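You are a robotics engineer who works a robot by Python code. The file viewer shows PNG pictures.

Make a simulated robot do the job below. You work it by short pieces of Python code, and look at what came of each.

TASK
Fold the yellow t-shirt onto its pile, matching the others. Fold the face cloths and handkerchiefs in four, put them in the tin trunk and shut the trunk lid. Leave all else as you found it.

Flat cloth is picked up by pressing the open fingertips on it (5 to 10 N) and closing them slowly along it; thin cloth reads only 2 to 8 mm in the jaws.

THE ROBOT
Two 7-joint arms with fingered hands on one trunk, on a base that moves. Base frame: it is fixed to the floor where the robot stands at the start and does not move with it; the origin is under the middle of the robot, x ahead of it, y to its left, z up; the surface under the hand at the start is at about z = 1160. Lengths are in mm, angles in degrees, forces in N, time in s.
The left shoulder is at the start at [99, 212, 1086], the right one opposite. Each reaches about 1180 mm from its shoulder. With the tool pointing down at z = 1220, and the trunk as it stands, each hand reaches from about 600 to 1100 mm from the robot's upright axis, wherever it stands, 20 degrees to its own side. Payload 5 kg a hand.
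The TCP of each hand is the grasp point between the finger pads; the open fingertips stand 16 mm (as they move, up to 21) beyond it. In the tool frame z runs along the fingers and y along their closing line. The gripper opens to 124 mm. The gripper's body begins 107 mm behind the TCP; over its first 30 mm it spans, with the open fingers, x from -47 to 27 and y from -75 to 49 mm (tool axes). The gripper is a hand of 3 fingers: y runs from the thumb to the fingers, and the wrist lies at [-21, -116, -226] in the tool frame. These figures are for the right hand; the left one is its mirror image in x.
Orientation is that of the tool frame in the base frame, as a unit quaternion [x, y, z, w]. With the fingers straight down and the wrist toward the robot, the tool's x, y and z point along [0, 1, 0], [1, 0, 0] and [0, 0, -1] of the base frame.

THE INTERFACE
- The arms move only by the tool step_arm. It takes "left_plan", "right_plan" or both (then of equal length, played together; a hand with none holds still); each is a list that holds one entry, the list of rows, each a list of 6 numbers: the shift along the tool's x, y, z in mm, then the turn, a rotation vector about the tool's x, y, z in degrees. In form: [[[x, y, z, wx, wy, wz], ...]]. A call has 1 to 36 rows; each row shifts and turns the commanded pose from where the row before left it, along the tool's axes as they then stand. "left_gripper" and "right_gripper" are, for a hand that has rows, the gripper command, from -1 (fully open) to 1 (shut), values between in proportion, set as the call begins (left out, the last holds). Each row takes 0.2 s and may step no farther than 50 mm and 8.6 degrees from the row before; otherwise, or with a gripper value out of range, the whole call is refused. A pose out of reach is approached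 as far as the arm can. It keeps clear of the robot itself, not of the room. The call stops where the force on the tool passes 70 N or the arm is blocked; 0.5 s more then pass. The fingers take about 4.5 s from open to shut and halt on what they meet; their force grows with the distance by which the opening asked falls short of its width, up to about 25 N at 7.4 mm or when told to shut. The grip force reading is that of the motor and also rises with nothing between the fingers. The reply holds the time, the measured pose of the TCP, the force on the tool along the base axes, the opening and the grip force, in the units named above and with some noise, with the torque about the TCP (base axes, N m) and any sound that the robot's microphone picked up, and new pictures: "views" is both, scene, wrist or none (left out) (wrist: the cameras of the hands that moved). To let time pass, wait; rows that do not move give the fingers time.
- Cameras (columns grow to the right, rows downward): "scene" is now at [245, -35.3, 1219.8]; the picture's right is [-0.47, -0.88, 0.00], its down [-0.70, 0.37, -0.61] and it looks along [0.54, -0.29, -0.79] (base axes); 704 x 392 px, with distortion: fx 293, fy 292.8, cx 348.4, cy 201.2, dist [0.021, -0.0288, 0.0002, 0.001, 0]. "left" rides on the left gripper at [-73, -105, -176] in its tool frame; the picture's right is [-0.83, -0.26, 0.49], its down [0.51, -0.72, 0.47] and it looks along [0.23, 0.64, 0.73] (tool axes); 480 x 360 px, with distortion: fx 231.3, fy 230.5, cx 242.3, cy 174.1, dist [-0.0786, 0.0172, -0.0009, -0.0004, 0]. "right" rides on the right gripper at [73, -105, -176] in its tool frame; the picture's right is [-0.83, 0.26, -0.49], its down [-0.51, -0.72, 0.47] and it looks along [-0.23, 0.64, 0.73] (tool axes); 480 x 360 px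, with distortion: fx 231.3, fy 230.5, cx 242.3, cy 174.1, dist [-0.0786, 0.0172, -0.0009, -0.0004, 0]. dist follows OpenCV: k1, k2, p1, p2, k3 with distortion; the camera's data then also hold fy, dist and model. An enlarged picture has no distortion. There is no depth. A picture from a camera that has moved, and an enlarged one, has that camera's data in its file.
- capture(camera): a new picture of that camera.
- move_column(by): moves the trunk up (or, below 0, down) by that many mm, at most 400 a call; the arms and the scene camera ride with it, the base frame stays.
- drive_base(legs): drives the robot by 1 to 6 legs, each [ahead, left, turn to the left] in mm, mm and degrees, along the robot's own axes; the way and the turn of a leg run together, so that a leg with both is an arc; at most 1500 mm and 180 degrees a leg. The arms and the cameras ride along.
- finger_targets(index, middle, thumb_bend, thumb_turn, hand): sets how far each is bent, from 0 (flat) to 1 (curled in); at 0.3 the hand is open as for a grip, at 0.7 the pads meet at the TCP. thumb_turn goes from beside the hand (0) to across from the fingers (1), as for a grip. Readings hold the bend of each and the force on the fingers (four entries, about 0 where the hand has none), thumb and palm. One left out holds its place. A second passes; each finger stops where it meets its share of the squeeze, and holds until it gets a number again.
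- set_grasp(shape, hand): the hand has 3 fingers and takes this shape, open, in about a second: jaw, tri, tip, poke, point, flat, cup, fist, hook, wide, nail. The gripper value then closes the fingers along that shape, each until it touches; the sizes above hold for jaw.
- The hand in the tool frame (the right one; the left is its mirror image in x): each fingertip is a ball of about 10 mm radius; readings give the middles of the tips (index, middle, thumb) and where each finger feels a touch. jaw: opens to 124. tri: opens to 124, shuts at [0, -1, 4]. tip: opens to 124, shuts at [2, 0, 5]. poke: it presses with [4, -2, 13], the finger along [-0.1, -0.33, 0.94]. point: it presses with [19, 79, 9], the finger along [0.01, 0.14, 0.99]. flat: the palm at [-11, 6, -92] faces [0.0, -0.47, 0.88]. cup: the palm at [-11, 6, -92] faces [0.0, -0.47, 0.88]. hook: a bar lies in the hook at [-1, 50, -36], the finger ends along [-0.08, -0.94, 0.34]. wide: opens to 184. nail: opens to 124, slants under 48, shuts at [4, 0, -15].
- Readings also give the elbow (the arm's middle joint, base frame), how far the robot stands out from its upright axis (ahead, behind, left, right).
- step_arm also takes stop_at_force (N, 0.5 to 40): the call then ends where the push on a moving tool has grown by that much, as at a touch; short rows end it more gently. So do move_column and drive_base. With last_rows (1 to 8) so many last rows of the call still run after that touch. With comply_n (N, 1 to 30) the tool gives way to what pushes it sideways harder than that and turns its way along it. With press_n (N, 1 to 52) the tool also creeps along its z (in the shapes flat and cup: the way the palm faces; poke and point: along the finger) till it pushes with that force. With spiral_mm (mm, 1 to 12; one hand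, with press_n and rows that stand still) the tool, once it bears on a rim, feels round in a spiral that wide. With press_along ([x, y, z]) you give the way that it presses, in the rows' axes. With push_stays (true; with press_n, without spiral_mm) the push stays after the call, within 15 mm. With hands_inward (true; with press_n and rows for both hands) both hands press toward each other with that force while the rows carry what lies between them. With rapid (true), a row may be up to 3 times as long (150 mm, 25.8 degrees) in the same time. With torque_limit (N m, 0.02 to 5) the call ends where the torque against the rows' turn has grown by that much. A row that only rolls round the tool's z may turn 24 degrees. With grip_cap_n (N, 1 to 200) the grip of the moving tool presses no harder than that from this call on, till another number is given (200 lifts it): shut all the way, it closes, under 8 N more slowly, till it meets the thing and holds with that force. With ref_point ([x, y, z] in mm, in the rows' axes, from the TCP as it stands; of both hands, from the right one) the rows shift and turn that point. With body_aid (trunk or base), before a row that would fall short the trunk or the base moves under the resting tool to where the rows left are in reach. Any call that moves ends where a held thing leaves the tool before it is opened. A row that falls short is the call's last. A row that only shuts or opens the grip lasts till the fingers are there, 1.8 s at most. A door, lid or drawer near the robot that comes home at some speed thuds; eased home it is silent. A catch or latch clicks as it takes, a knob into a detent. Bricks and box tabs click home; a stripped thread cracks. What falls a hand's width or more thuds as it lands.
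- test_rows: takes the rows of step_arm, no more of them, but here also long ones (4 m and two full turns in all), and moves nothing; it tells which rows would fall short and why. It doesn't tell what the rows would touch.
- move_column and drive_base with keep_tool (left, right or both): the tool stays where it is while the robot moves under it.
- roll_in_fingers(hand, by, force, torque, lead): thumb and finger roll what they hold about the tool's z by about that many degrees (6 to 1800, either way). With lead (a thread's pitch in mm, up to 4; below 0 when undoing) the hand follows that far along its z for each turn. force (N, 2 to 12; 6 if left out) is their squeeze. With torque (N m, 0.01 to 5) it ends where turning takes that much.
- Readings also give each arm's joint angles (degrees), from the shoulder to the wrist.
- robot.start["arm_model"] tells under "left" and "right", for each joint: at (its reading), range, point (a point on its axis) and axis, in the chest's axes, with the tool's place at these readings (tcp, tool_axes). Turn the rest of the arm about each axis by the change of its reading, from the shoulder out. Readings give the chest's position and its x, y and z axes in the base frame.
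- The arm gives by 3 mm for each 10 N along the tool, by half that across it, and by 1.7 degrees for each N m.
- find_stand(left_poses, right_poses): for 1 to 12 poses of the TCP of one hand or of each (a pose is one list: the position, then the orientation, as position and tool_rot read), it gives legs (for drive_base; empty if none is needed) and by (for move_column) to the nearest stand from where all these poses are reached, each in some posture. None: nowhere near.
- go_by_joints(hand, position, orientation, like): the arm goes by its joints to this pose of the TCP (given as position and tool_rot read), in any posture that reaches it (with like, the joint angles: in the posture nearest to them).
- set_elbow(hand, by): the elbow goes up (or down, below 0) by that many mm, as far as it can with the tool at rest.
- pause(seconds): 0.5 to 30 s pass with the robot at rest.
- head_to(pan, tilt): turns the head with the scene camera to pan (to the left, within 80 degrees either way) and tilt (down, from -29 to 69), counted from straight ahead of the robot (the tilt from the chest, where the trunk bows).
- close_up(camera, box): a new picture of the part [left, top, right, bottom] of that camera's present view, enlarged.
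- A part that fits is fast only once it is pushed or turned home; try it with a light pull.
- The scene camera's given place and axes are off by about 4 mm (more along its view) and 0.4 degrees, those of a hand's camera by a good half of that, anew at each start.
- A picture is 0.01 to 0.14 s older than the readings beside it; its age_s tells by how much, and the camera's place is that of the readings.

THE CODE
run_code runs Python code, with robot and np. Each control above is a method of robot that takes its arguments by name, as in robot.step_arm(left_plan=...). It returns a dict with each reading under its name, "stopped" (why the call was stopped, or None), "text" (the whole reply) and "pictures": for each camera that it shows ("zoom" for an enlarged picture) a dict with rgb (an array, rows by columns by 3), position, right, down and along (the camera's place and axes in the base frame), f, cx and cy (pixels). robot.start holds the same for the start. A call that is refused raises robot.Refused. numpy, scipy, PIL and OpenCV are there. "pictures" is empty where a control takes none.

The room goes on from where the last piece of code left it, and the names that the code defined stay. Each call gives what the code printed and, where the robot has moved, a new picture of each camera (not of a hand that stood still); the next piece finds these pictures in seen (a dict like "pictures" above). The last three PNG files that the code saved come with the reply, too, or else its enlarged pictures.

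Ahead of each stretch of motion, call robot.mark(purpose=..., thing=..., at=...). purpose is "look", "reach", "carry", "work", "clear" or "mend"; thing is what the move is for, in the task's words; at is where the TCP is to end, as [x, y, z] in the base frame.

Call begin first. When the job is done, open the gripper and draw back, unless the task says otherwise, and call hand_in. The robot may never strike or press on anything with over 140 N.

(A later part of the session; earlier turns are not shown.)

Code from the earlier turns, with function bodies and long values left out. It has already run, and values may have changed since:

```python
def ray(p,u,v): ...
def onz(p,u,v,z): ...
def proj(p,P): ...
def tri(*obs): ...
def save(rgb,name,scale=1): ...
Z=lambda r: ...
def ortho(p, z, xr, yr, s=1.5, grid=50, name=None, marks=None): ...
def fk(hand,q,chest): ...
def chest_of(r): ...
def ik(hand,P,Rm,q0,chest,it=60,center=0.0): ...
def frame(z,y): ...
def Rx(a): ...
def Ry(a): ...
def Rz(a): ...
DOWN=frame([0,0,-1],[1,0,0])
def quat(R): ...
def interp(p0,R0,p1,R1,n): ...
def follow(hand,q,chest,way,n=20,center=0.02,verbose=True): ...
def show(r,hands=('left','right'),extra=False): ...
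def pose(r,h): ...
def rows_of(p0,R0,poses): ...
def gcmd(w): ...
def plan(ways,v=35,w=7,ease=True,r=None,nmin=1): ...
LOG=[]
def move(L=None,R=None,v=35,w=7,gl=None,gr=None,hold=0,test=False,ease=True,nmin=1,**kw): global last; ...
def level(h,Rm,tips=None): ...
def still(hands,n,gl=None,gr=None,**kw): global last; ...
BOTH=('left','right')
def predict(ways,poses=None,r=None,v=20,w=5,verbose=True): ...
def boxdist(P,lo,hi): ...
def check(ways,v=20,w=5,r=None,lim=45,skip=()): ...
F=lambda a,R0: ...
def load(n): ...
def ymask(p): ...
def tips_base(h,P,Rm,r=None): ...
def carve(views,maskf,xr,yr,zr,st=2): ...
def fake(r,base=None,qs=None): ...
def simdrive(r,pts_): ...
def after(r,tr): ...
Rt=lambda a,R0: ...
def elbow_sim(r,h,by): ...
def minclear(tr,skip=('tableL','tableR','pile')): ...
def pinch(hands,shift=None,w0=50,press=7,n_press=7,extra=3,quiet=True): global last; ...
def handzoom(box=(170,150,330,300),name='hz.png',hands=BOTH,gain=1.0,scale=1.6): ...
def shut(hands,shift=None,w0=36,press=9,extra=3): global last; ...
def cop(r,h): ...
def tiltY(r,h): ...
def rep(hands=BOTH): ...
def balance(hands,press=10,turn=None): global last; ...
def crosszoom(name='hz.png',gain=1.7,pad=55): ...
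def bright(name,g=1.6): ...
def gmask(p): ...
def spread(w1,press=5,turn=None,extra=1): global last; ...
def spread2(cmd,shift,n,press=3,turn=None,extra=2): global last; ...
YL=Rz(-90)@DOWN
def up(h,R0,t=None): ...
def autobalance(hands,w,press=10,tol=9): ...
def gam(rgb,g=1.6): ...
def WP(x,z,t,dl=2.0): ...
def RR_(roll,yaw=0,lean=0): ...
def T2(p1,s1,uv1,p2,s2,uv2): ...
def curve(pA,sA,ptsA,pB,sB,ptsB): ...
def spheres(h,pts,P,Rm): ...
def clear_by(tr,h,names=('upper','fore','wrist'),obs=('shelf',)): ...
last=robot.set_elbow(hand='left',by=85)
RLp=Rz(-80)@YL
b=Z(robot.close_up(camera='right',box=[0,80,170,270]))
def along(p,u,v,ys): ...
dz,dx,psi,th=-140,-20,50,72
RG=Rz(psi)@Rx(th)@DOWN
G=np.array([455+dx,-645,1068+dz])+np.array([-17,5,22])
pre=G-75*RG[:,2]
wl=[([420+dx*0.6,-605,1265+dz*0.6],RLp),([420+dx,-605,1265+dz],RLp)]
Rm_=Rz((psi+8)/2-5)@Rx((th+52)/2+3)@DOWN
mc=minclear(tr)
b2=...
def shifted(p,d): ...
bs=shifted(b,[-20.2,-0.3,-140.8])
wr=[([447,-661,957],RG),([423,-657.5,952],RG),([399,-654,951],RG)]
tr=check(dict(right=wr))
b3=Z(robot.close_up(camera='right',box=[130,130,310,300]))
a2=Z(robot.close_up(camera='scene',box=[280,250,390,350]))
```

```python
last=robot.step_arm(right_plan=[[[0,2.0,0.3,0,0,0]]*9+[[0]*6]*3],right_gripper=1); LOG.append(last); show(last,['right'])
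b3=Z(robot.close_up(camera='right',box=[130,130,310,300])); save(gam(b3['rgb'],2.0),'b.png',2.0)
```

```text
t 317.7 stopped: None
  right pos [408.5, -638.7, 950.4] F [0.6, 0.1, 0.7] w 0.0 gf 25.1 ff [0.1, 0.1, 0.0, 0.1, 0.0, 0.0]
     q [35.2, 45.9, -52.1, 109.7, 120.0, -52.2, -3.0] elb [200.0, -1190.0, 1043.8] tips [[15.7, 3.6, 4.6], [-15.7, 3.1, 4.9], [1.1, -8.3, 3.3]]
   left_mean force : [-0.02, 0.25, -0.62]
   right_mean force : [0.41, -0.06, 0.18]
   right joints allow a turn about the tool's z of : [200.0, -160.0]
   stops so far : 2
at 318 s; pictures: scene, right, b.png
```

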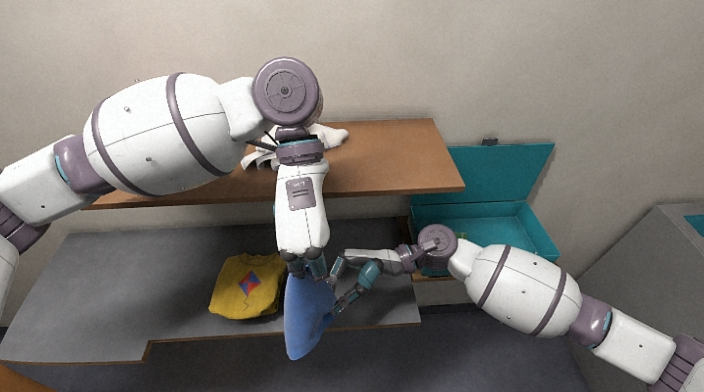

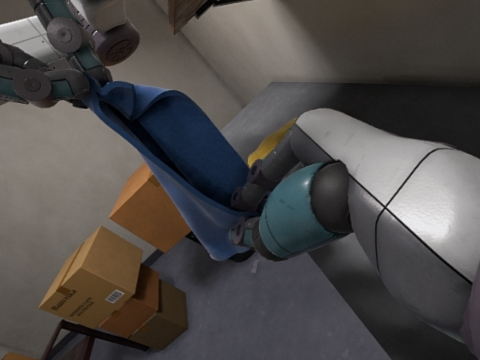

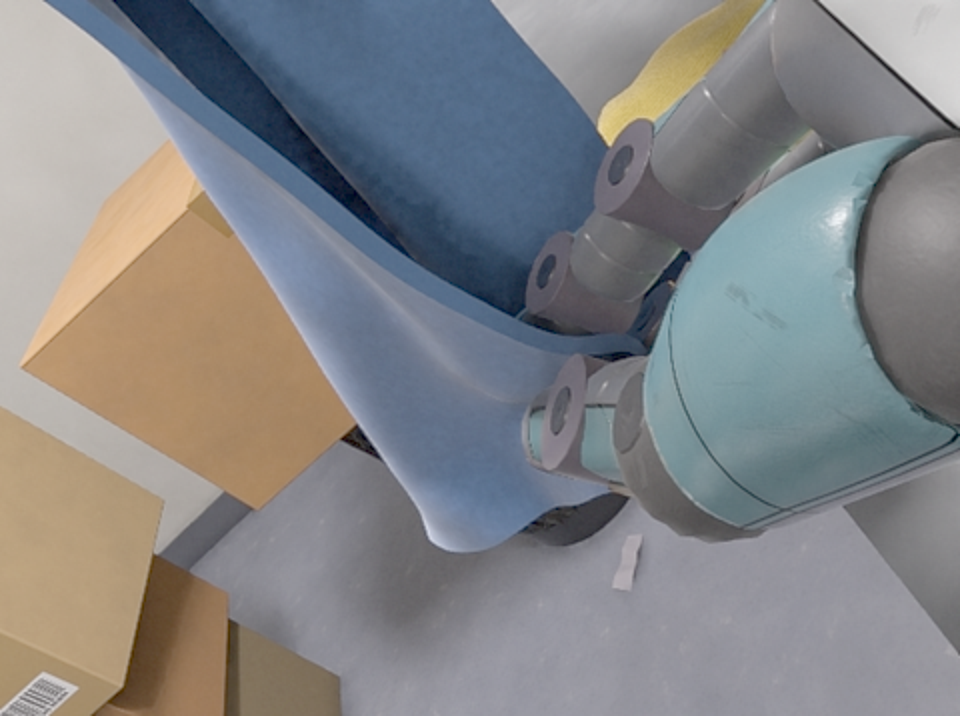

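```python
D=178
def pair(Lp,phi,dx=0): 
    Lp=np.array(Lp,float); return Lp, Lp+np.array([dx,-D*np.sin(np.radians(phi)),-D*np.cos(np.radians(phi))])
spec=[([388,-600,1060],32,4,Rz(-58)@YL,Rz(45)@Rx(56)@DOWN),
      ([376,-608,965],60,2,Rz(-28)@YL,Rz(35)@Rx(33)@F(-4,DOWN)),
      ([368,-620,875],88,0,Rz(-3)@YL,Rz(18)@Rx(8)@F(-12,DOWN))]
wl=[];wr=[]
for Lp,phi,dx,Rl,Rr in spec:
    p,q=pair(Lp,phi,dx); wl.append((p,Rl)); wr.append((q,Rr))
tr=check(dict(left=wl,right=wr)); print(minclear(tr))
print([round(np.linalg.norm(x[2]-y[2])) for x,y in zip(tr['left'],tr['right'])])
r2=after(last,tr)
dl=[([400,-620,838],YL),([450,-620,832],YL),([560,-620,830],F(5,YL)),([675,-620,825],F(18,YL))]
dr=[([398,-799,836],Rz(12)@Rx(4)@F(-12,DOWN)),([447,-799,831],Rz(6)@F(-12,DOWN)),([556,-799,828],F(-10,DOWN)),([671,-799,823],F(-5,DOWN))]
for by in (0,-60,-100):
    r3=elbow_sim(r2,'left',by) if by else r2
    tr2=check(dict(left=dl,right=dr),r=r3)
```

```text
left 18 rows; end q [ 57.  52. -80. 131.  66. -52. -21.] elb [ 263.  -85. 1140.] err 0.0 minmargin J4 13 | near: {'shelf': (28, 'wrist', 9)}
right 18 rows; end q [ 29.  62. -56. 140.  31. -70.  55.] elb [  137. -1273.  1124.] err 0.0 minmargin J4 4 | near: {}
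  arm-arm (84, 'knuckle', 'knuckle', 17)
28.25295085006536
[178, 178, 178, 178, 178, 178, 178, 178, 179, 179, 178, 177, 177, 177, 177, 177, 178, 178]
left 18 rows; end q [ 64.  39. -77.  95.  73. -43. -48.] elb [ 348. -168. 1126.] err 0.0 minmargin J4 14 | near: {'shelf': (-15, 'fore', 15), 'tableR': (11, 'fingers', 17), 'pile': (44, 'thumb', 15)}
right 18 rows; end q [ 45.  39. -53. 105.  24. -74.  53.] elb [  273. -1144.  1047.] err 0.0 minmargin J4 4 | near: {'shelf': (17, 'wrist', 13), 'wall': (20, 'knuckle', 17), 'tableR': (6, 'fingers', 17)}
  arm-arm (85, 'knuckle', 'knuckle', 0)
left 18 rows; end q [ 53.  35. -61.  95.  68. -52. -52.] elb [ 314. -190. 1066.] err 0.0 minmargin J4 14 | near: {'shelf': (12, 'fore', 13), 'tableR': (11, 'fingers', 17), 'pile': (44, 'thumb', 15)}
right 18 rows; end q [ 45.  39. -53. 105.  24. -74.  53.] elb [  273. -1144.  1047.] err 0.0 minmargin J4 4 | near: {'shelf': (17, 'wrist', 13), 'wall': (20, 'knuckle', 17), 'tableR': (6, 'fingers', 17)}
  arm-arm (85, 'knuckle', 'knuckle', 0)
left 18 rows; end q [ 47.  32. -51.  95.  64. -58. -55.] elb [ 294. -211. 1031.] err 0.0 minmargin J4 14 | near: {'shelf': (23, 'fore', 14), 'tableR': (11, 'fingers', 17), 'pile': (44, 'thumb', 15)}
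right 18 rows; end q [ 45.  39. -53. 105.  24. -74.  53.] elb [  273. -1144.  1047.] err 0.0 minmargin J4 4 | near: {'shelf': (17, 'wrist', 13), 'wall': (20, 'knuckle', 17), 'tableR': (6, 'fingers', 17)}
  arm-arm (85, 'knuckle', 'knuckle', 0)
at 318 s; pictures: none, as the robot has not moved
```

```python
robot.mark(purpose='carry',thing='blue face cloth',at=[368,-710,872])
move(wl,wr,v=24,w=6.5,hold=1); show(last,BOTH)
a2=Z(robot.close_up(camera='scene',box=[270,280,450,392])); save(gam(a2['rgb'],1.3),'a.png',1.5)
```

```text
t 322.6 stopped: None
  left pos [367.5, -622.4, 876.0] F [-0.3, -9.6, 0.3] w 0.0 gf 25.2 ff [0.0, 0.0, 0.0, 0.0, 0.1, 0.0]
     q [57.0, 52.2, -79.6, 130.8, 65.8, -52.6, -21.3] elb [261.9, -86.0, 1138.0] tips [[-10.2, 4.6, 5.8], [16.7, 1.2, 4.1], [0.0, -12.9, 4.6]]
  right pos [368.4, -795.9, 868.8] F [0.5, 9.8, -0.6] w 0.0 gf 24.8 ff [0.0, 0.0, 0.0, 0.1, 0.0, 0.0]
     q [28.9, 61.3, -55.1, 140.5, 30.7, -69.6, 55.1] elb [134.9, -1272.2, 1120.9] tips [[12.8, 7.0, 4.8], [-16.0, 4.1, 6.2], [-0.1, -6.8, 4.5]]
   left joints allow a turn about the tool's z of : [230.0, -140.0]
   right joints allow a turn about the tool's z of : [50.0, -240.0]
   stops so far : 2
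at 323 s; pictures: scene, right, left, a.png
```

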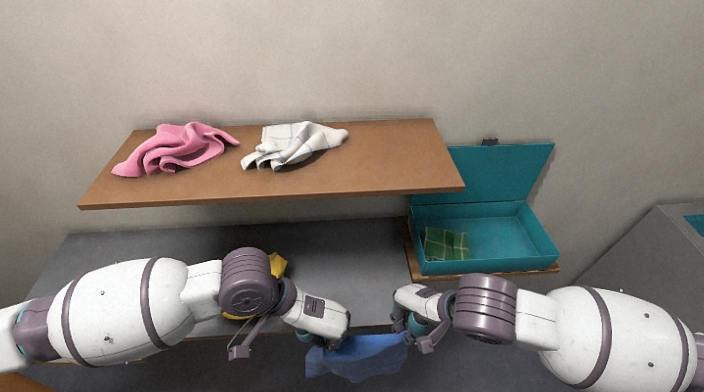

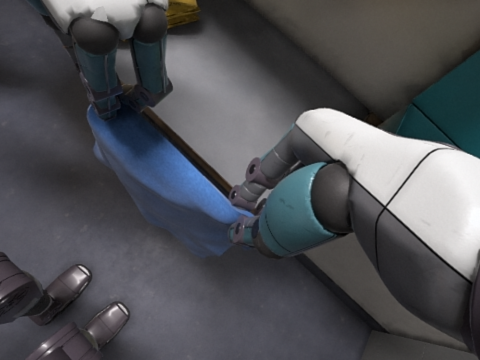

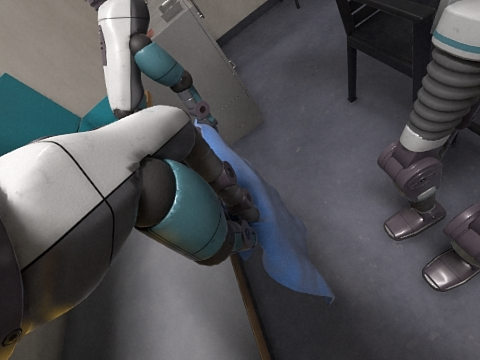

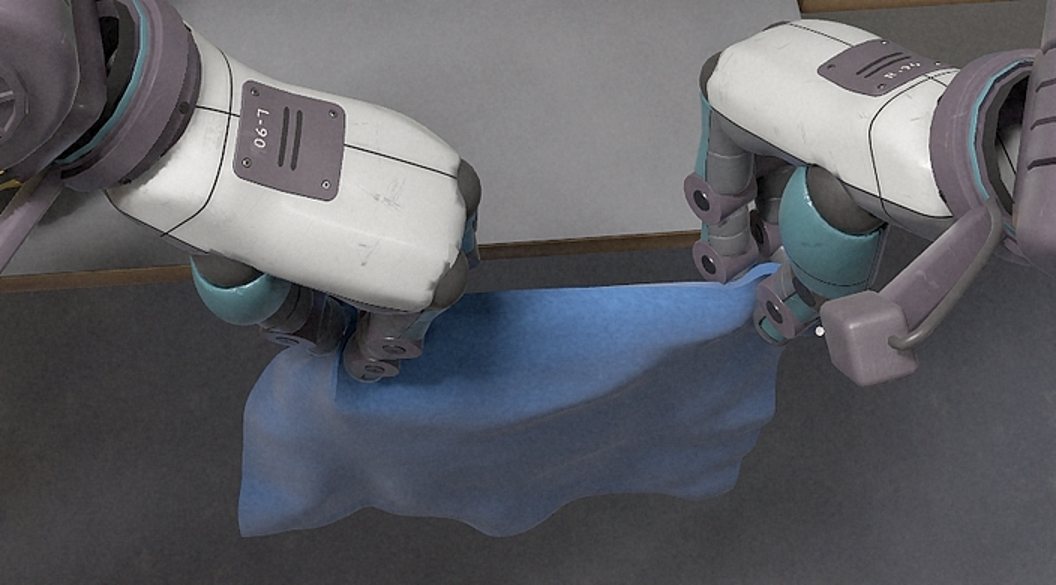

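```python
robot.mark(purpose='work',thing='blue face cloth',at=[672,-710,825])
yl,yr=-628,-791
move([([385,yl,852],YL)],[([384,yr,849],Rz(14)@Rx(6)@F(-12,DOWN))],v=18); show(last,BOTH,extra=False) if False else print(last['left_wrist_force'],last['right_wrist_force'],last['left_position'],last['right_position'])
last=robot.set_elbow(hand='left',by=-85); LOG.append(last)
yl,yr=last['left_position'][1],last['right_position'][1]
dl=[([405,yl,836],YL),([450,yl,832],YL),([560,yl,830],F(6,YL)),([675,yl,826],F(18,YL))]
dr=[([403,yr,835],Rz(11)@Rx(4)@F(-12,DOWN)),([447,yr,831],Rz(6)@F(-12,DOWN)),([556,yr,828],F(-8,DOWN)),([671,yr,824],F(-3,DOWN))]
tr=check(dict(left=dl,right=dr)); mc=minclear(tr); print(mc)
if mc>14 and abs(last['left_wrist_force'][1])<3:
    move(dl,dr,v=26,w=5); show(last,BOTH)
    a2=Z(robot.close_up(camera='scene',box=[285,215,445,345])); save(gam(a2['rgb'],1.3),'a.png',1.5)
```

```text
! left off by 3.6 mm 0.4 deg
[0.0, -2.4, -0.1] [0.1, 2.6, -0.5] [385.5, -624.7, 850.7] [384.4, -791.9, 848.7]
left 16 rows; end q [ 49.  33. -54.  95.  65. -57. -54.] elb [ 300. -208. 1040.] err 0.0 minmargin J4 18 | near: {'shelf': (20, 'fore', 12), 'tableR': (12, 'fingers', 15)}
right 16 rows; end q [ 44.  39. -53. 106.  22. -74.  54.] elb [  269. -1141.  1042.] err 0.0 minmargin J4 7 | near: {'shelf': (21, 'wrist', 11), 'wall': (21, 'knuckle', 15), 'tableR': (8, 'fingers', 15)}
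  arm-arm (76, 'knuckle', 'hand', 3)
20.347684886666784
t 330.5 stopped: None
  left pos [676.0, -625.2, 827.0] F [-0.6, -1.4, 1.1] w 0.0 gf 24.4 ff [0.0, 0.1, 0.1, 0.1, 0.1, 0.1]
     q [49.2, 32.7, -53.9, 95.3, 64.9, -56.6, -54.6] elb [301.9, -208.1, 1040.0] tips [[-9.5, 3.8, 4.9], [16.7, 1.2, 4.1], [0.0, -12.9, 4.6]]
  right pos [671.3, -792.7, 823.5] F [0.1, 1.8, -0.4] w 0.0 gf 25.6 ff [0.1, 0.0, 0.0, 0.0, 0.0, 0.0]
     q [45.2, 38.6, -53.8, 105.4, 22.0, -74.2, 54.2] elb [273.1, -1140.9, 1043.9] tips [[12.8, 7.0, 4.8], [-16.0, 4.1, 6.2], [-0.1, -6.8, 4.5]]
   left joints allow a turn about the tool's z of : [160.0, -130.0]
   right joints allow a turn about the tool's z of : [60.0, -220.0]
   stops so far : 2
at 330 s; pictures: scene, right, left, a.png
```

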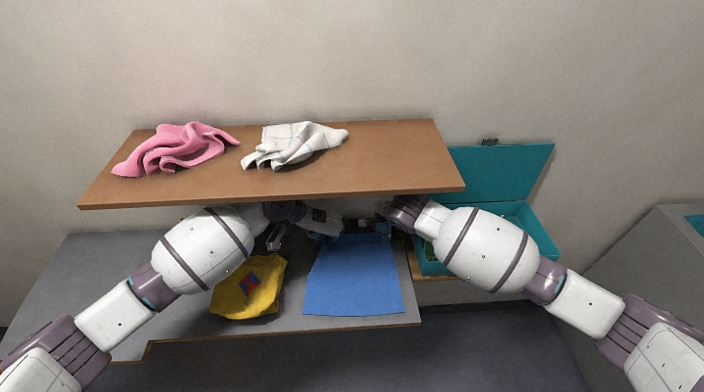

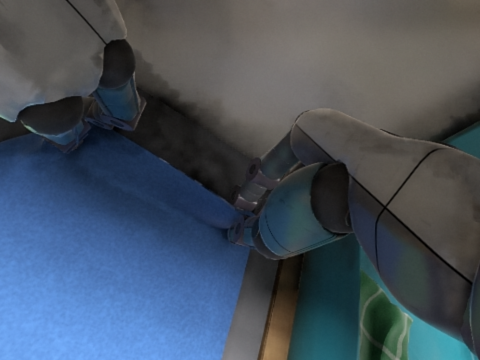

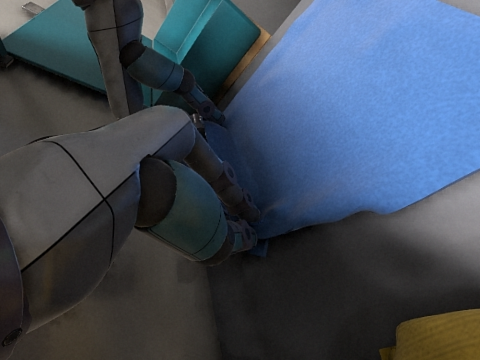

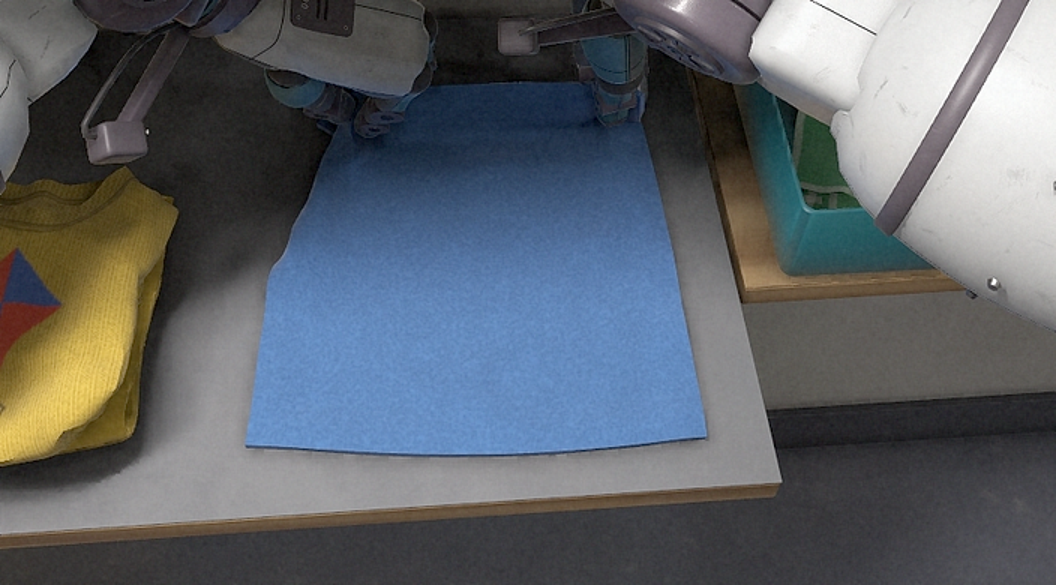

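```python
ortho(a2,805,(420,740),(-870,-520),s=2.5,grid=25,name='o.png'); bright('o.png')
print([onz(a2,u/1.5,v/1.5,805).round() for u,v in ((247,444),(706,436),(480,453))])
handzoom(box=(170,150,330,300),gain=2.4)
cr=Z(robot.close_up(camera='right',box=[30,90,170,190])); save(gam(cr['rgb'],2.4),'c.png',1.8)
```

```text
[array([ 466., -565.,  805.]), array([ 455., -819.,  805.]), array([ 453., -693.,  805.])]
at 330 s; pictures: o.png, hz.png, c.png
```

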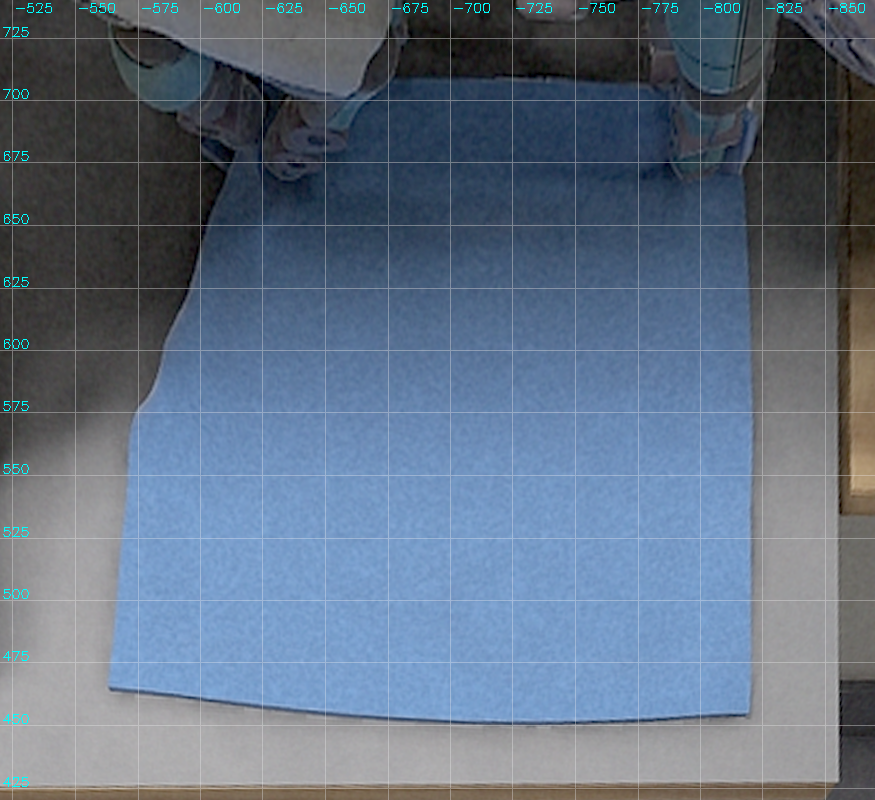

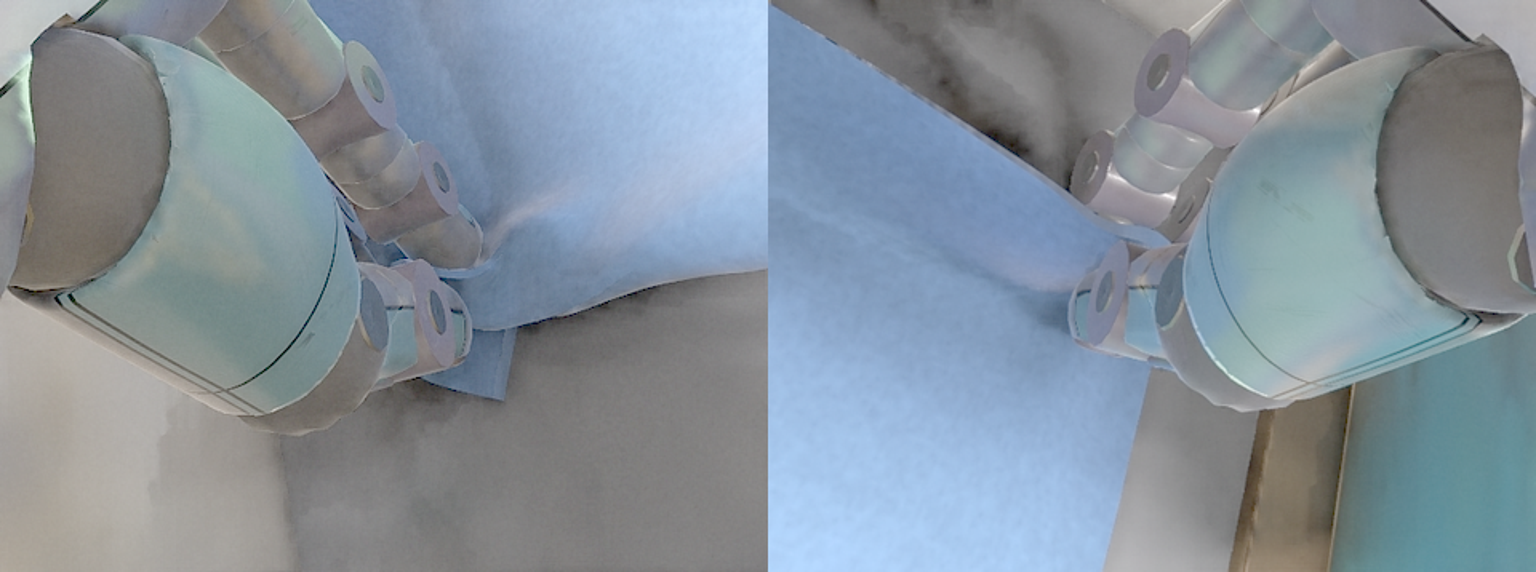

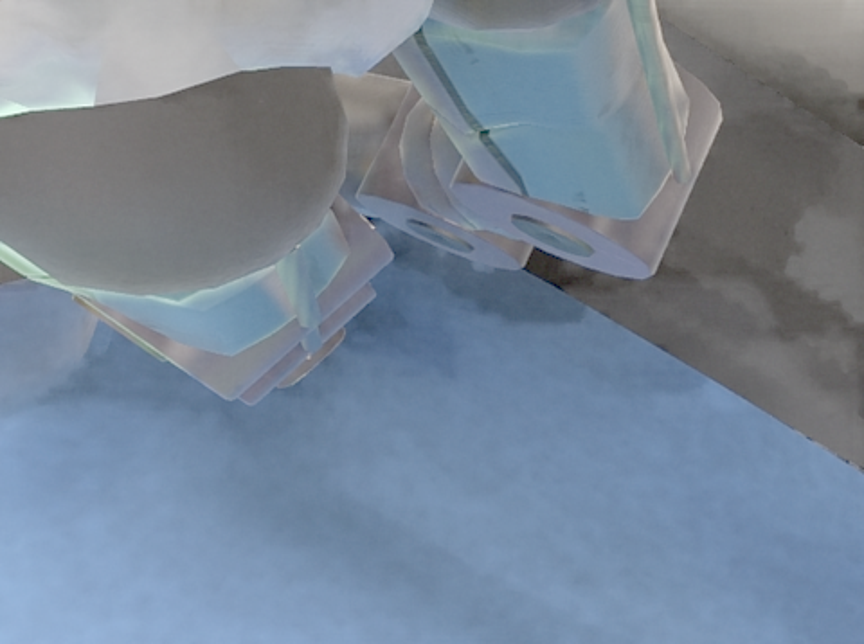

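```python
yl,yr=-626.5,-792
fl=[([664,yl,848],F(28,YL)),([640,yl,870],F(38,YL)),([588,yl,897],F(48,YL)),([535,yl,872],F(52,YL)),([500,yl,838],F(55,YL))]
fr=[([658,yr,845],F(8,DOWN)),([632,yr,867],F(18,DOWN)),([576,yr,896],F(27,DOWN)),([519,yr,870],F(30,DOWN)),([480,yr,836],F(30,DOWN))]
tr=check(dict(left=fl,right=fr)); mc=minclear(tr); print(mc)
if mc>14:
    robot.mark(purpose='work',thing='blue face cloth',at=[490,-710,836])
    move(fl,fr,v=20,w=5); show(last,BOTH)
    a2=Z(robot.close_up(camera='scene',box=[285,235,435,340])); save(gam(a2['rgb'],1.3),'a.png',1.5)
    handzoom(box=(150,130,390,330),gain=1.6)
```

```text
left 15 rows; end q [ 14.  41. -48. 126.   6. -34. -41.] elb [  71. -149.  983.] err 0.0 minmargin J4 17 | near: {'shelf': (21, 'fore', 1), 'tableR': (16, 'fingers', 0)}
right 15 rows; end q [ 15.  49. -58. 130. -40. -67.  83.] elb [   77. -1210.  1026.] err 0.0 minmargin J4 13 | near: {'shelf': (27, 'wrist', 0), 'wall': (22, 'knuckle', 0), 'tableR': (11, 'fingers', 0)}
  arm-arm (78, 'knuckle', 'hand', 2)
20.603324118252544
t 334.0 stopped: None
  left pos [499.1, -626.6, 837.0] F [-1.3, -2.2, 1.2] w 0.0 gf 24.8 ff [0.0, 0.0, 0.0, 0.0, 0.0, 0.1]
     q [14.4, 41.2, -48.0, 126.2, 5.8, -34.4, -41.7] elb [71.0, -148.9, 983.1] tips [[-9.5, 3.8, 4.9], [17.2, 0.8, 5.1], [0.0, -12.9, 4.6]]
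  right pos [479.6, -792.1, 834.1] F [0.3, 2.5, -0.8] w 0.0 gf 24.9 ff [0.0, 0.0, 0.0, 0.1, 0.0, 0.1]
     q [14.2, 49.0, -57.6, 130.0, -40.3, -67.1, 83.0] elb [73.1, -1208.1, 1024.2] tips [[12.8, 7.0, 4.8], [-16.0, 4.1, 6.2], [-0.1, -6.8, 4.5]]
   left joints allow a turn about the tool's z of : [150.0, -60.0]
   right joints allow a turn about the tool's z of : [110.0, -310.0]
   stops so far : 2
at 334 s; pictures: scene, right, left, a.png, hz.png
```

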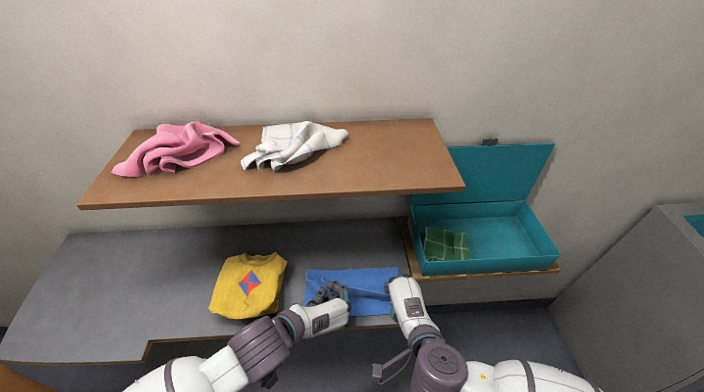

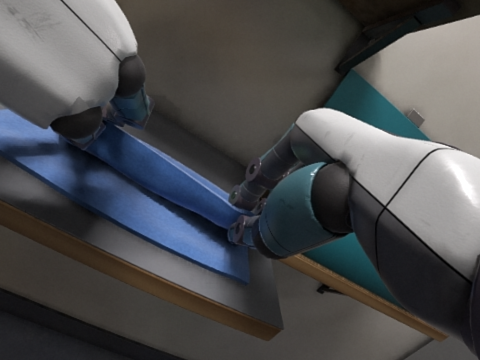

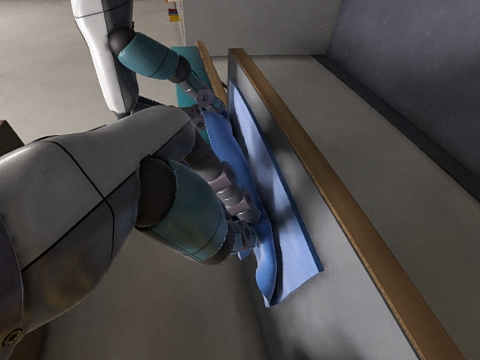

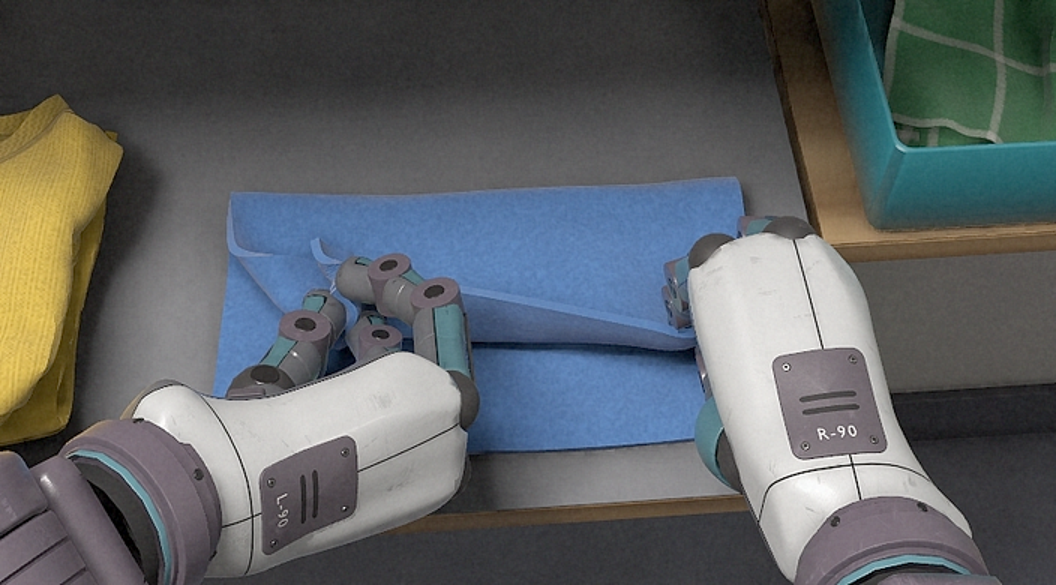

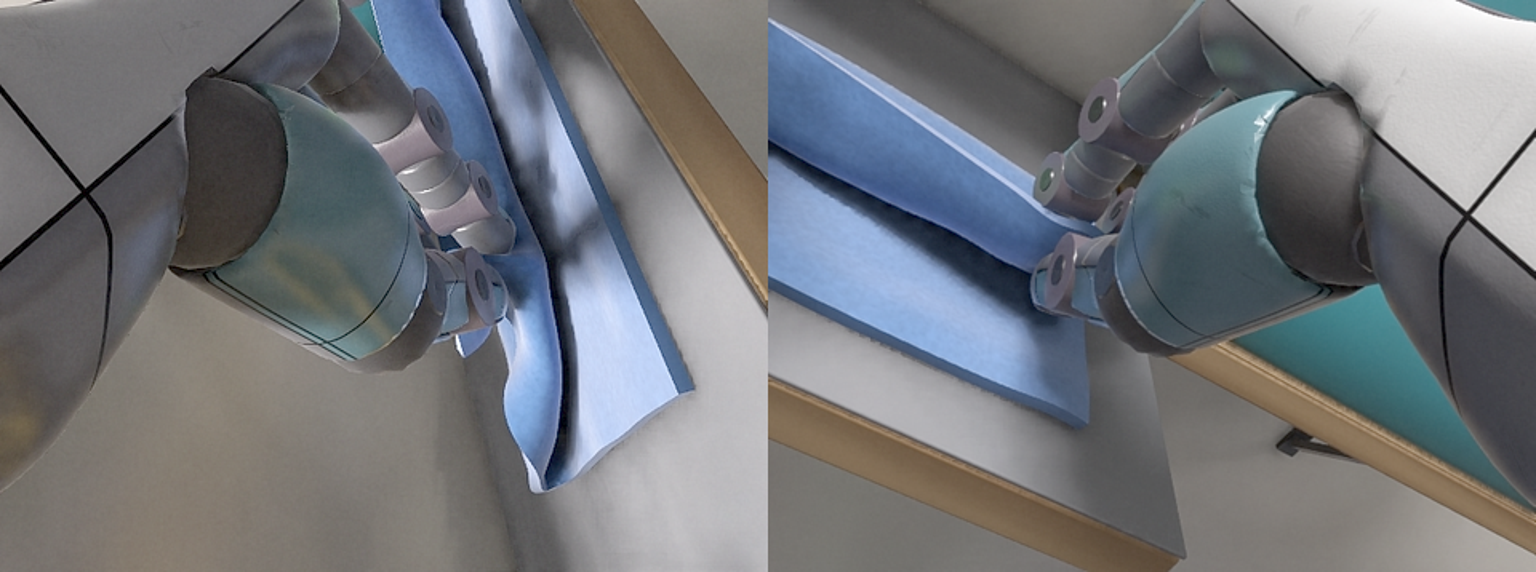

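```python
ortho(a2,810,(420,640),(-870,-520),s=2.5,grid=25,name='o.png'); bright('o.png')
print([onz(a2,u/1.5,v/1.5,814).round() for u,v in ((231,192),(738,177),(480,188))], onz(a2,600/1.5,447/1.5,805).round())
pl=robot.capture(camera='left')['pictures']['left']; pr=robot.capture(camera='right')['pictures']['right']
print('left near corner',onz(pl,324,270,800).round(),'right near corner',onz(pr,248,283,800).round())
```

```text
[array([ 585., -571.,  814.]), array([ 578., -823.,  814.]), array([ 580., -694.,  814.])] [ 451. -739.  805.]
left near corner [ 463. -559.  800.] right near corner [ 449. -819.  800.]
at 334 s; pictures: o.png
```

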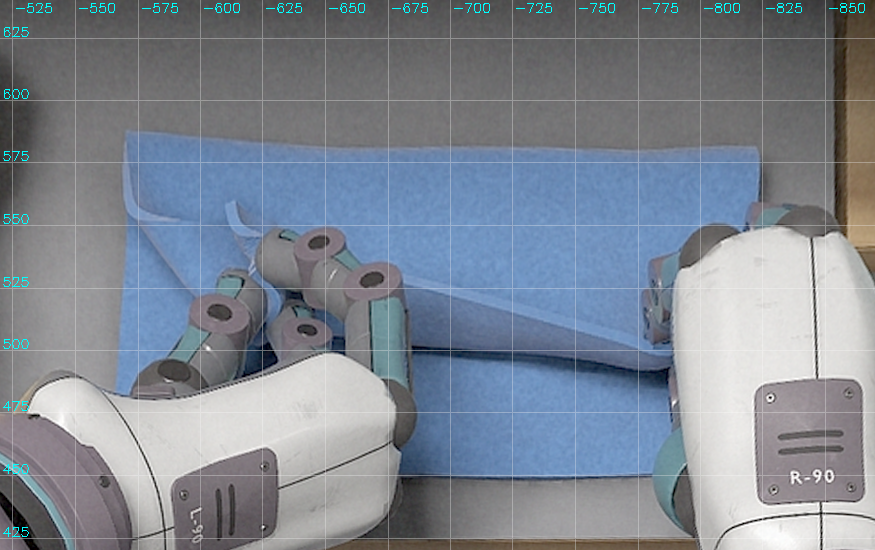

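```python
robot.mark(purpose='clear',thing='blue face cloth',at=[470,-600,900])
move([([507,-624,837],F(55,YL))],[([484,-792,836],F(30,DOWN))],v=10)
move([([507,-617,840],F(55,YL))],[([482,-792,840],F(28,DOWN))],gl=gcmd(44),gr=gcmd(30),nmin=5,ease=False)
wl=[([503,-614,865],F(52,YL)),([492,-590,915],F(48,YL))]
wr=[([476,-792,862],F(26,DOWN)),([478,-785,895],Rz(12)@F(20,DOWN))]
move(wl,wr,v=20,w=5); show(last,BOTH)
a2=Z(robot.close_up(camera='scene',box=[285,235,435,340])); save(gam(a2['rgb'],1.3),'a.png',1.5)
```

```text
t 338.1 stopped: None
  left pos [491.2, -590.0, 915.1] F [-0.3, 0.5, 0.8] w 44.5 gf 0.0 ff [0.1, 0.1, 0.1, 0.0, 0.1, 0.0]
     q [20.9, 49.1, -46.1, 136.0, 19.6, -44.4, -38.3] elb [107.0, -98.0, 1035.0] tips [[-8.1, 31.0, 4.7], [16.2, 30.8, 4.8], [0.1, -33.4, 3.0]]
  right pos [477.7, -785.7, 895.3] F [-0.3, 0.0, -0.5] w 31.2 gf 0.0 ff [0.1, 0.0, 0.0, 0.0, 0.0, 0.0]
     q [23.5, 56.4, -55.8, 138.7, -12.5, -64.0, 68.9] elb [118.9, -1249.0, 1080.1] tips [[8.1, 24.2, 5.6], [-16.4, 24.4, 5.0], [0.0, -25.8, 3.2]]
   left joints allow a turn about the tool's z of : [170.0, -70.0]
   right joints allow a turn about the tool's z of : [100.0, -300.0]
   stops so far : 2
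at 338 s; pictures: scene, right, left, a.png
```

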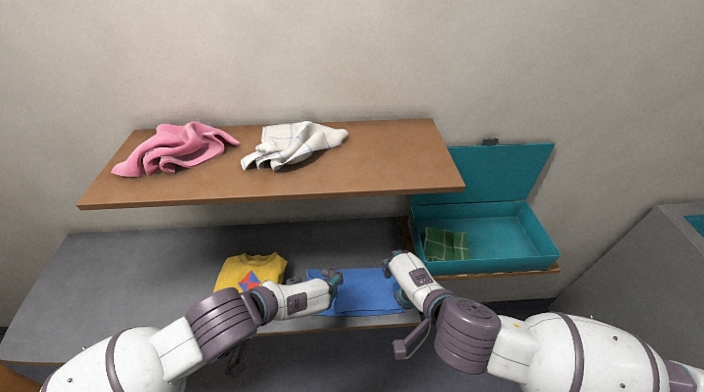

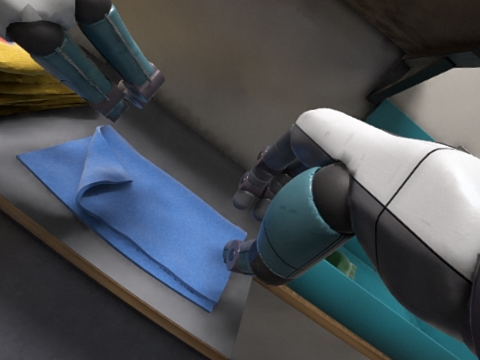

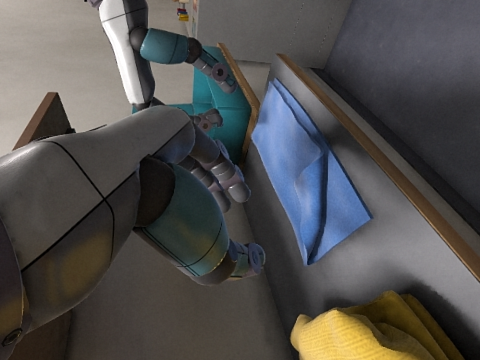

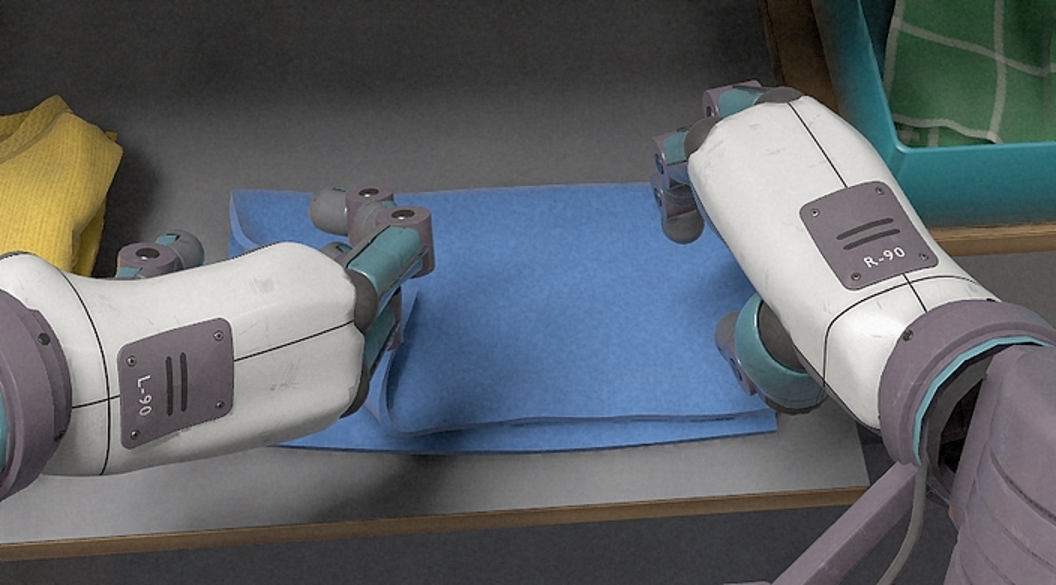

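```python
b=Z(robot.close_up(camera='right',box=[10,110,170,240])); save(gam(b['rgb'],1.3),'b.png',2.2)
c=Z(robot.close_up(camera='left',box=[240,120,400,275])); save(gam(c['rgb'],1.3),'c.png',2.2)
```

```text
at 338 s; pictures: b.png, c.png
```

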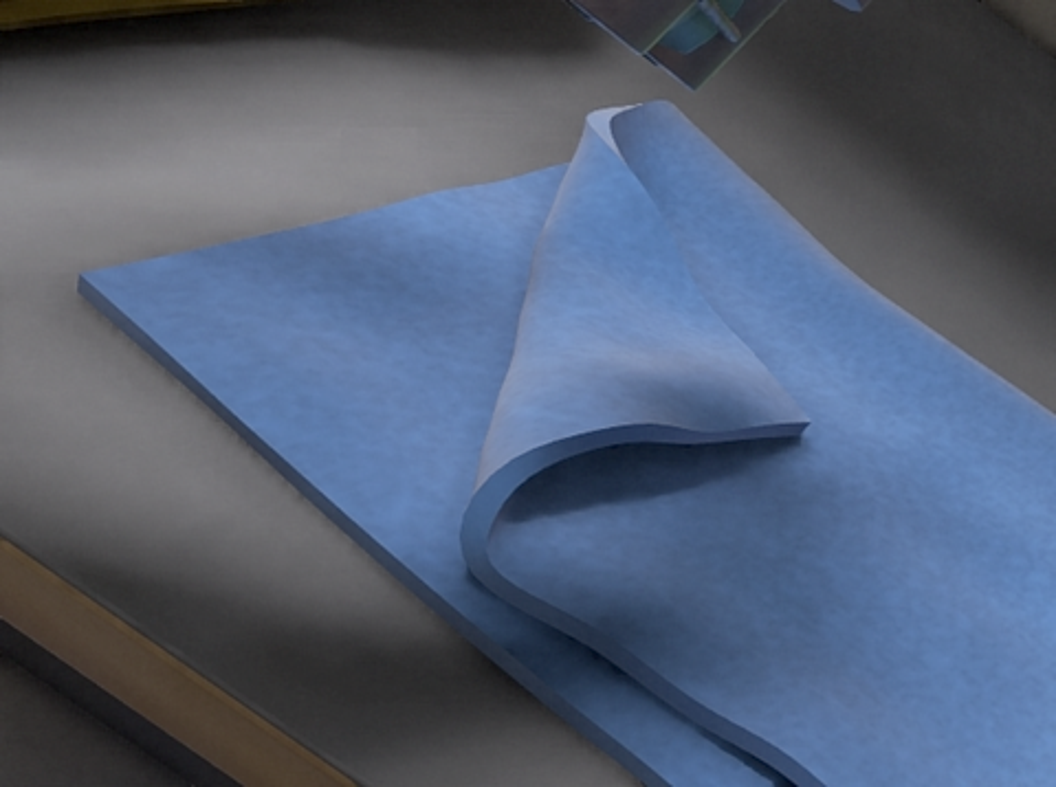

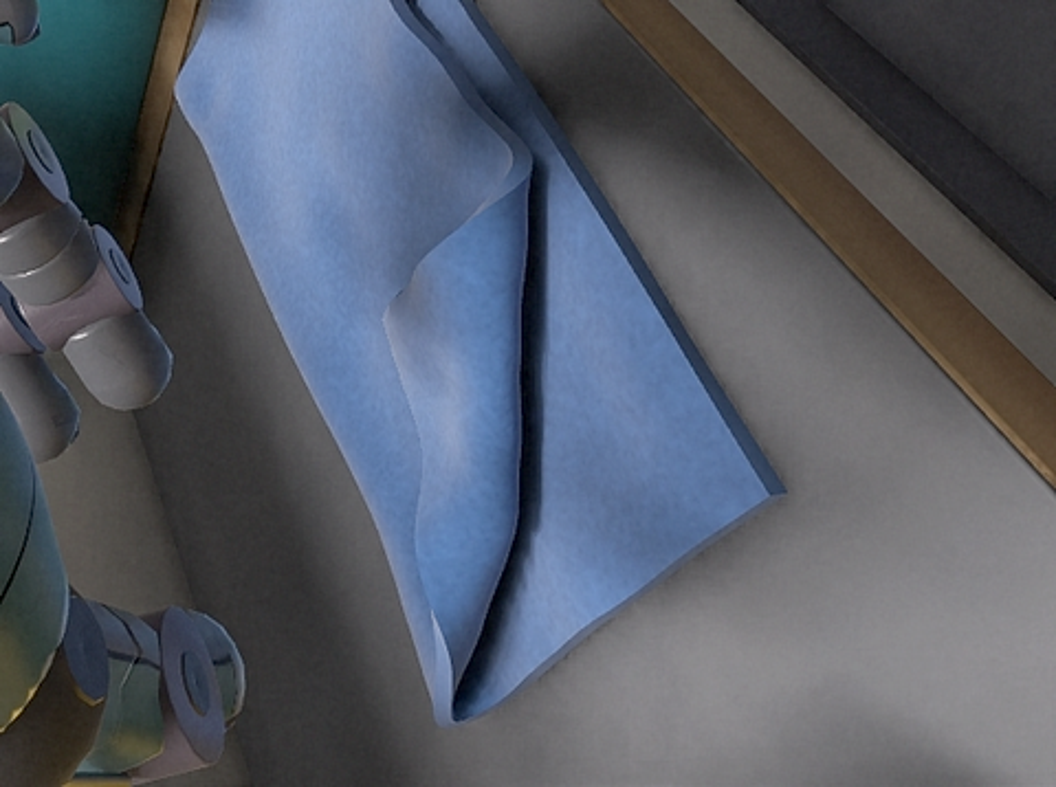

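```python
print('flap tip',T2(b,2.2,(808,424),c,2.2,(386,316)))
print('bottom corner',T2(b,2.2,(80,276),c,2.2,(772,493)))
print('loop outer',T2(b,2.2,(462,535),c,2.2,(532,165)))
c1=curve(b,2.2,[(480,485),(530,450),(600,428),(680,428),(750,425)],c,2.2,[(532,165),(522,187),(470,222),(418,268),(402,292),(386,316)])
c1=curve(b,2.2,[(750,360),(700,295),(650,195),(590,115)],c,2.2,[(386,316),(400,380),(420,470),(416,560),(432,610),(452,680)])
print('top layer edge',[onz(b,u/2.2,v/2.2,812).round() for u,v in ((600,640),(700,712),(810,770))])
```

```text
flap tip (array([ 522., -657.,  814.]), 1.7)
bottom corner (array([ 460., -558.,  804.]), 1.6)
loop outer (array([ 454., -641.,  813.]), 0.2)
(480, 485) [ 459. -637.  818.] 0.1
(530, 450) [ 467. -638.  823.] 0.1
(600, 428) [ 479. -641.  824.] 0.1
(680, 428) [ 492. -648.  821.] 0.0
(750, 425) [ 506. -653.  817.] 0.1
(750, 360) [ 516. -643.  823.] 0.1
(700, 295) [ 521. -626.  825.] 0.0
(650, 195) [ 532. -601.  829.] 0.1
(590, 115) [ 535. -580.  834.] 0.0
top layer edge [array([ 453., -670.,  812.]), array([ 453., -691.,  812.]), array([ 455., -712.,  812.])]
at 338 s; pictures: none, as the robot has not moved
```

```python
robot.mark(purpose='mend',thing='blue face cloth',at=[478,-668,822])
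last=robot.set_grasp(shape='poke',hand='left'); LOG.append(last); show(last,['left'])
RS=Rx(16)@F(26,YL)
tipL=np.array(last['left_fingertips'][0])
def at_tip(P,Rm,t): return np.array(P,float)-Rm@t
wl=[(at_tip([484,-650,865],RS,tipL),Rx(8)@F(36,YL)),(at_tip([478,-672,835],RS,tipL),RS),(at_tip([478,-670,821],RS,tipL),RS)]
RH=Rz(15)@DOWN
wr=[([492,-790,865],Rz(14)@F(10,DOWN)),([502,-790,838],RH),([503,-790,824],RH)]
tr=check(dict(left=wl,right=wr)); print(minclear(tr))
for k,t in enumerate(last['left_fingertips']): print((wl[-1][0]+RS@np.array(t)).round())
```

```text
t 339.7 stopped: None
  left pos [491.7, -590.0, 915.0] F [-0.5, 0.6, 0.6] w 0.0 gf 0.0 ff [0.0, 0.0, 0.0, 0.0, 0.0, 0.1]
     q [20.9, 49.1, -46.1, 135.9, 19.6, -44.4, -38.3] elb [106.9, -98.9, 1034.0] tips [[-3.9, 3.2, 4.6], [13.2, -3.2, -54.1], [-20.5, 0.6, -43.0]]
   stops so far : 2
left 8 rows; end q [ 33.  30. -57. 123.  26. -77. -36.] elb [ 204. -230.  965.] err 0.0 minmargin J4 9 | near: {'tableR': (6, 'fingers', 7)}
right 8 rows; end q [ 35.  52. -59. 127.  15. -67.  55.] elb [  181. -1227.  1076.] err 0.0 minmargin J4 6 | near: {'tableR': (9, 'fingers', 7)}
  arm-arm (34, 'knuckle', 'thumbtip', 6)
78.28104460897066
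[ 478. -670.  821.]
[ 468. -680.  881.]
[ 442. -677.  856.]
at 340 s; pictures: scene, left
```

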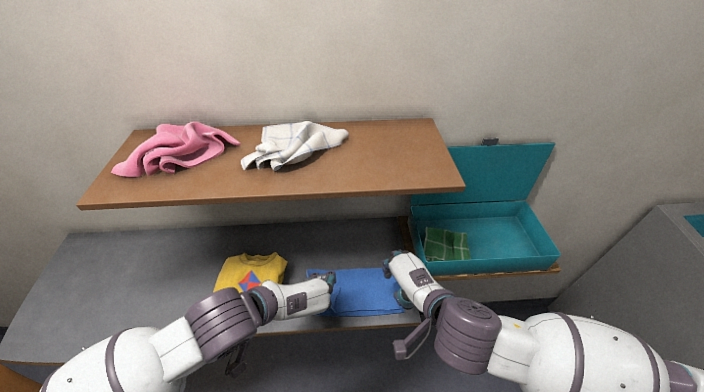

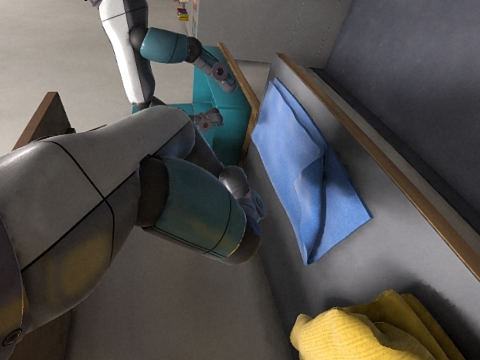

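```python
RS=Rx(14)@F(15,YL)
wl=[(at_tip([484,-650,868],RS,tipL),Rx(7)@F(30,YL)),(at_tip([478,-672,838],RS,tipL),RS),(at_tip([478,-670,823],RS,tipL),RS)]
wr=[([492,-792,865],Rz(14)@F(10,DOWN)),([502,-793,838],RH),([503,-793,823],RH)]
tr=check(dict(left=wl,right=wr)); mc=minclear(tr); print(mc)
if mc>15:
    move(wl,wr,v=22,w=6)
    still(['right'],4,press_n=6,push_stays=True); show(last,BOTH)
    b=Z(robot.close_up(camera='right',box=[10,80,190,240])); save(gam(b['rgb'],1.5),'b.png',2)
    a2=Z(robot.close_up(camera='scene',box=[285,235,435,340])); save(gam(a2['rgb'],1.3),'a.png',1.5)
```

```text
left 10 rows; end q [ 37.  29. -55. 120.  38. -80. -33.] elb [ 231. -233.  977.] err 0.0 minmargin J4 8 | near: {'shelf': (42, 'wrist', 7), 'tableR': (8, 'fingers', 9)}
right 10 rows; end q [ 35.  53. -59. 127.  16. -66.  55.] elb [  179. -1229.  1077.] err 0.0 minmargin J4 6 | near: {'tableR': (8, 'fingers', 9)}
  arm-arm (34, 'hand', 'hand', 7)
42.05377204602206
t 343.0 stopped: None
  left pos [479.8, -667.8, 828.7] F [0.2, 0.3, 0.3] w 0.0 gf 0.1 ff [0.0, 0.1, 0.0, 0.0, 0.0, 0.0]
     q [37.0, 29.4, -55.4, 119.3, 38.4, -79.9, -32.6] elb [233.1, -233.0, 978.1] tips [[-5.0, 1.1, 2.5], [12.1, -4.2, -56.8], [-7.8, -4.3, -49.5]]
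  right pos [503.6, -792.3, 819.3] F [-0.5, -0.3, 6.7] w 31.2 gf 0.0 ff [0.0, 0.0, 0.0, 0.0, 0.1, 0.0]
     q [34.7, 52.8, -59.3, 126.4, 15.7, -65.3, 55.1] elb [179.3, -1228.0, 1076.9] tips [[8.1, 24.2, 5.6], [-15.8, 24.2, 3.3], [0.0, -25.8, 3.2]]
   left_mean force : [0.23, 0.37, 0.22]
   right_mean force : [-0.34, 0.28, 3.62]
   right_still pressing with : 6
   right joints allow a turn about the tool's z of : [70.0, -230.0]
   stops so far : 2
at 343 s; pictures: scene, right, left, b.png, a.png
```

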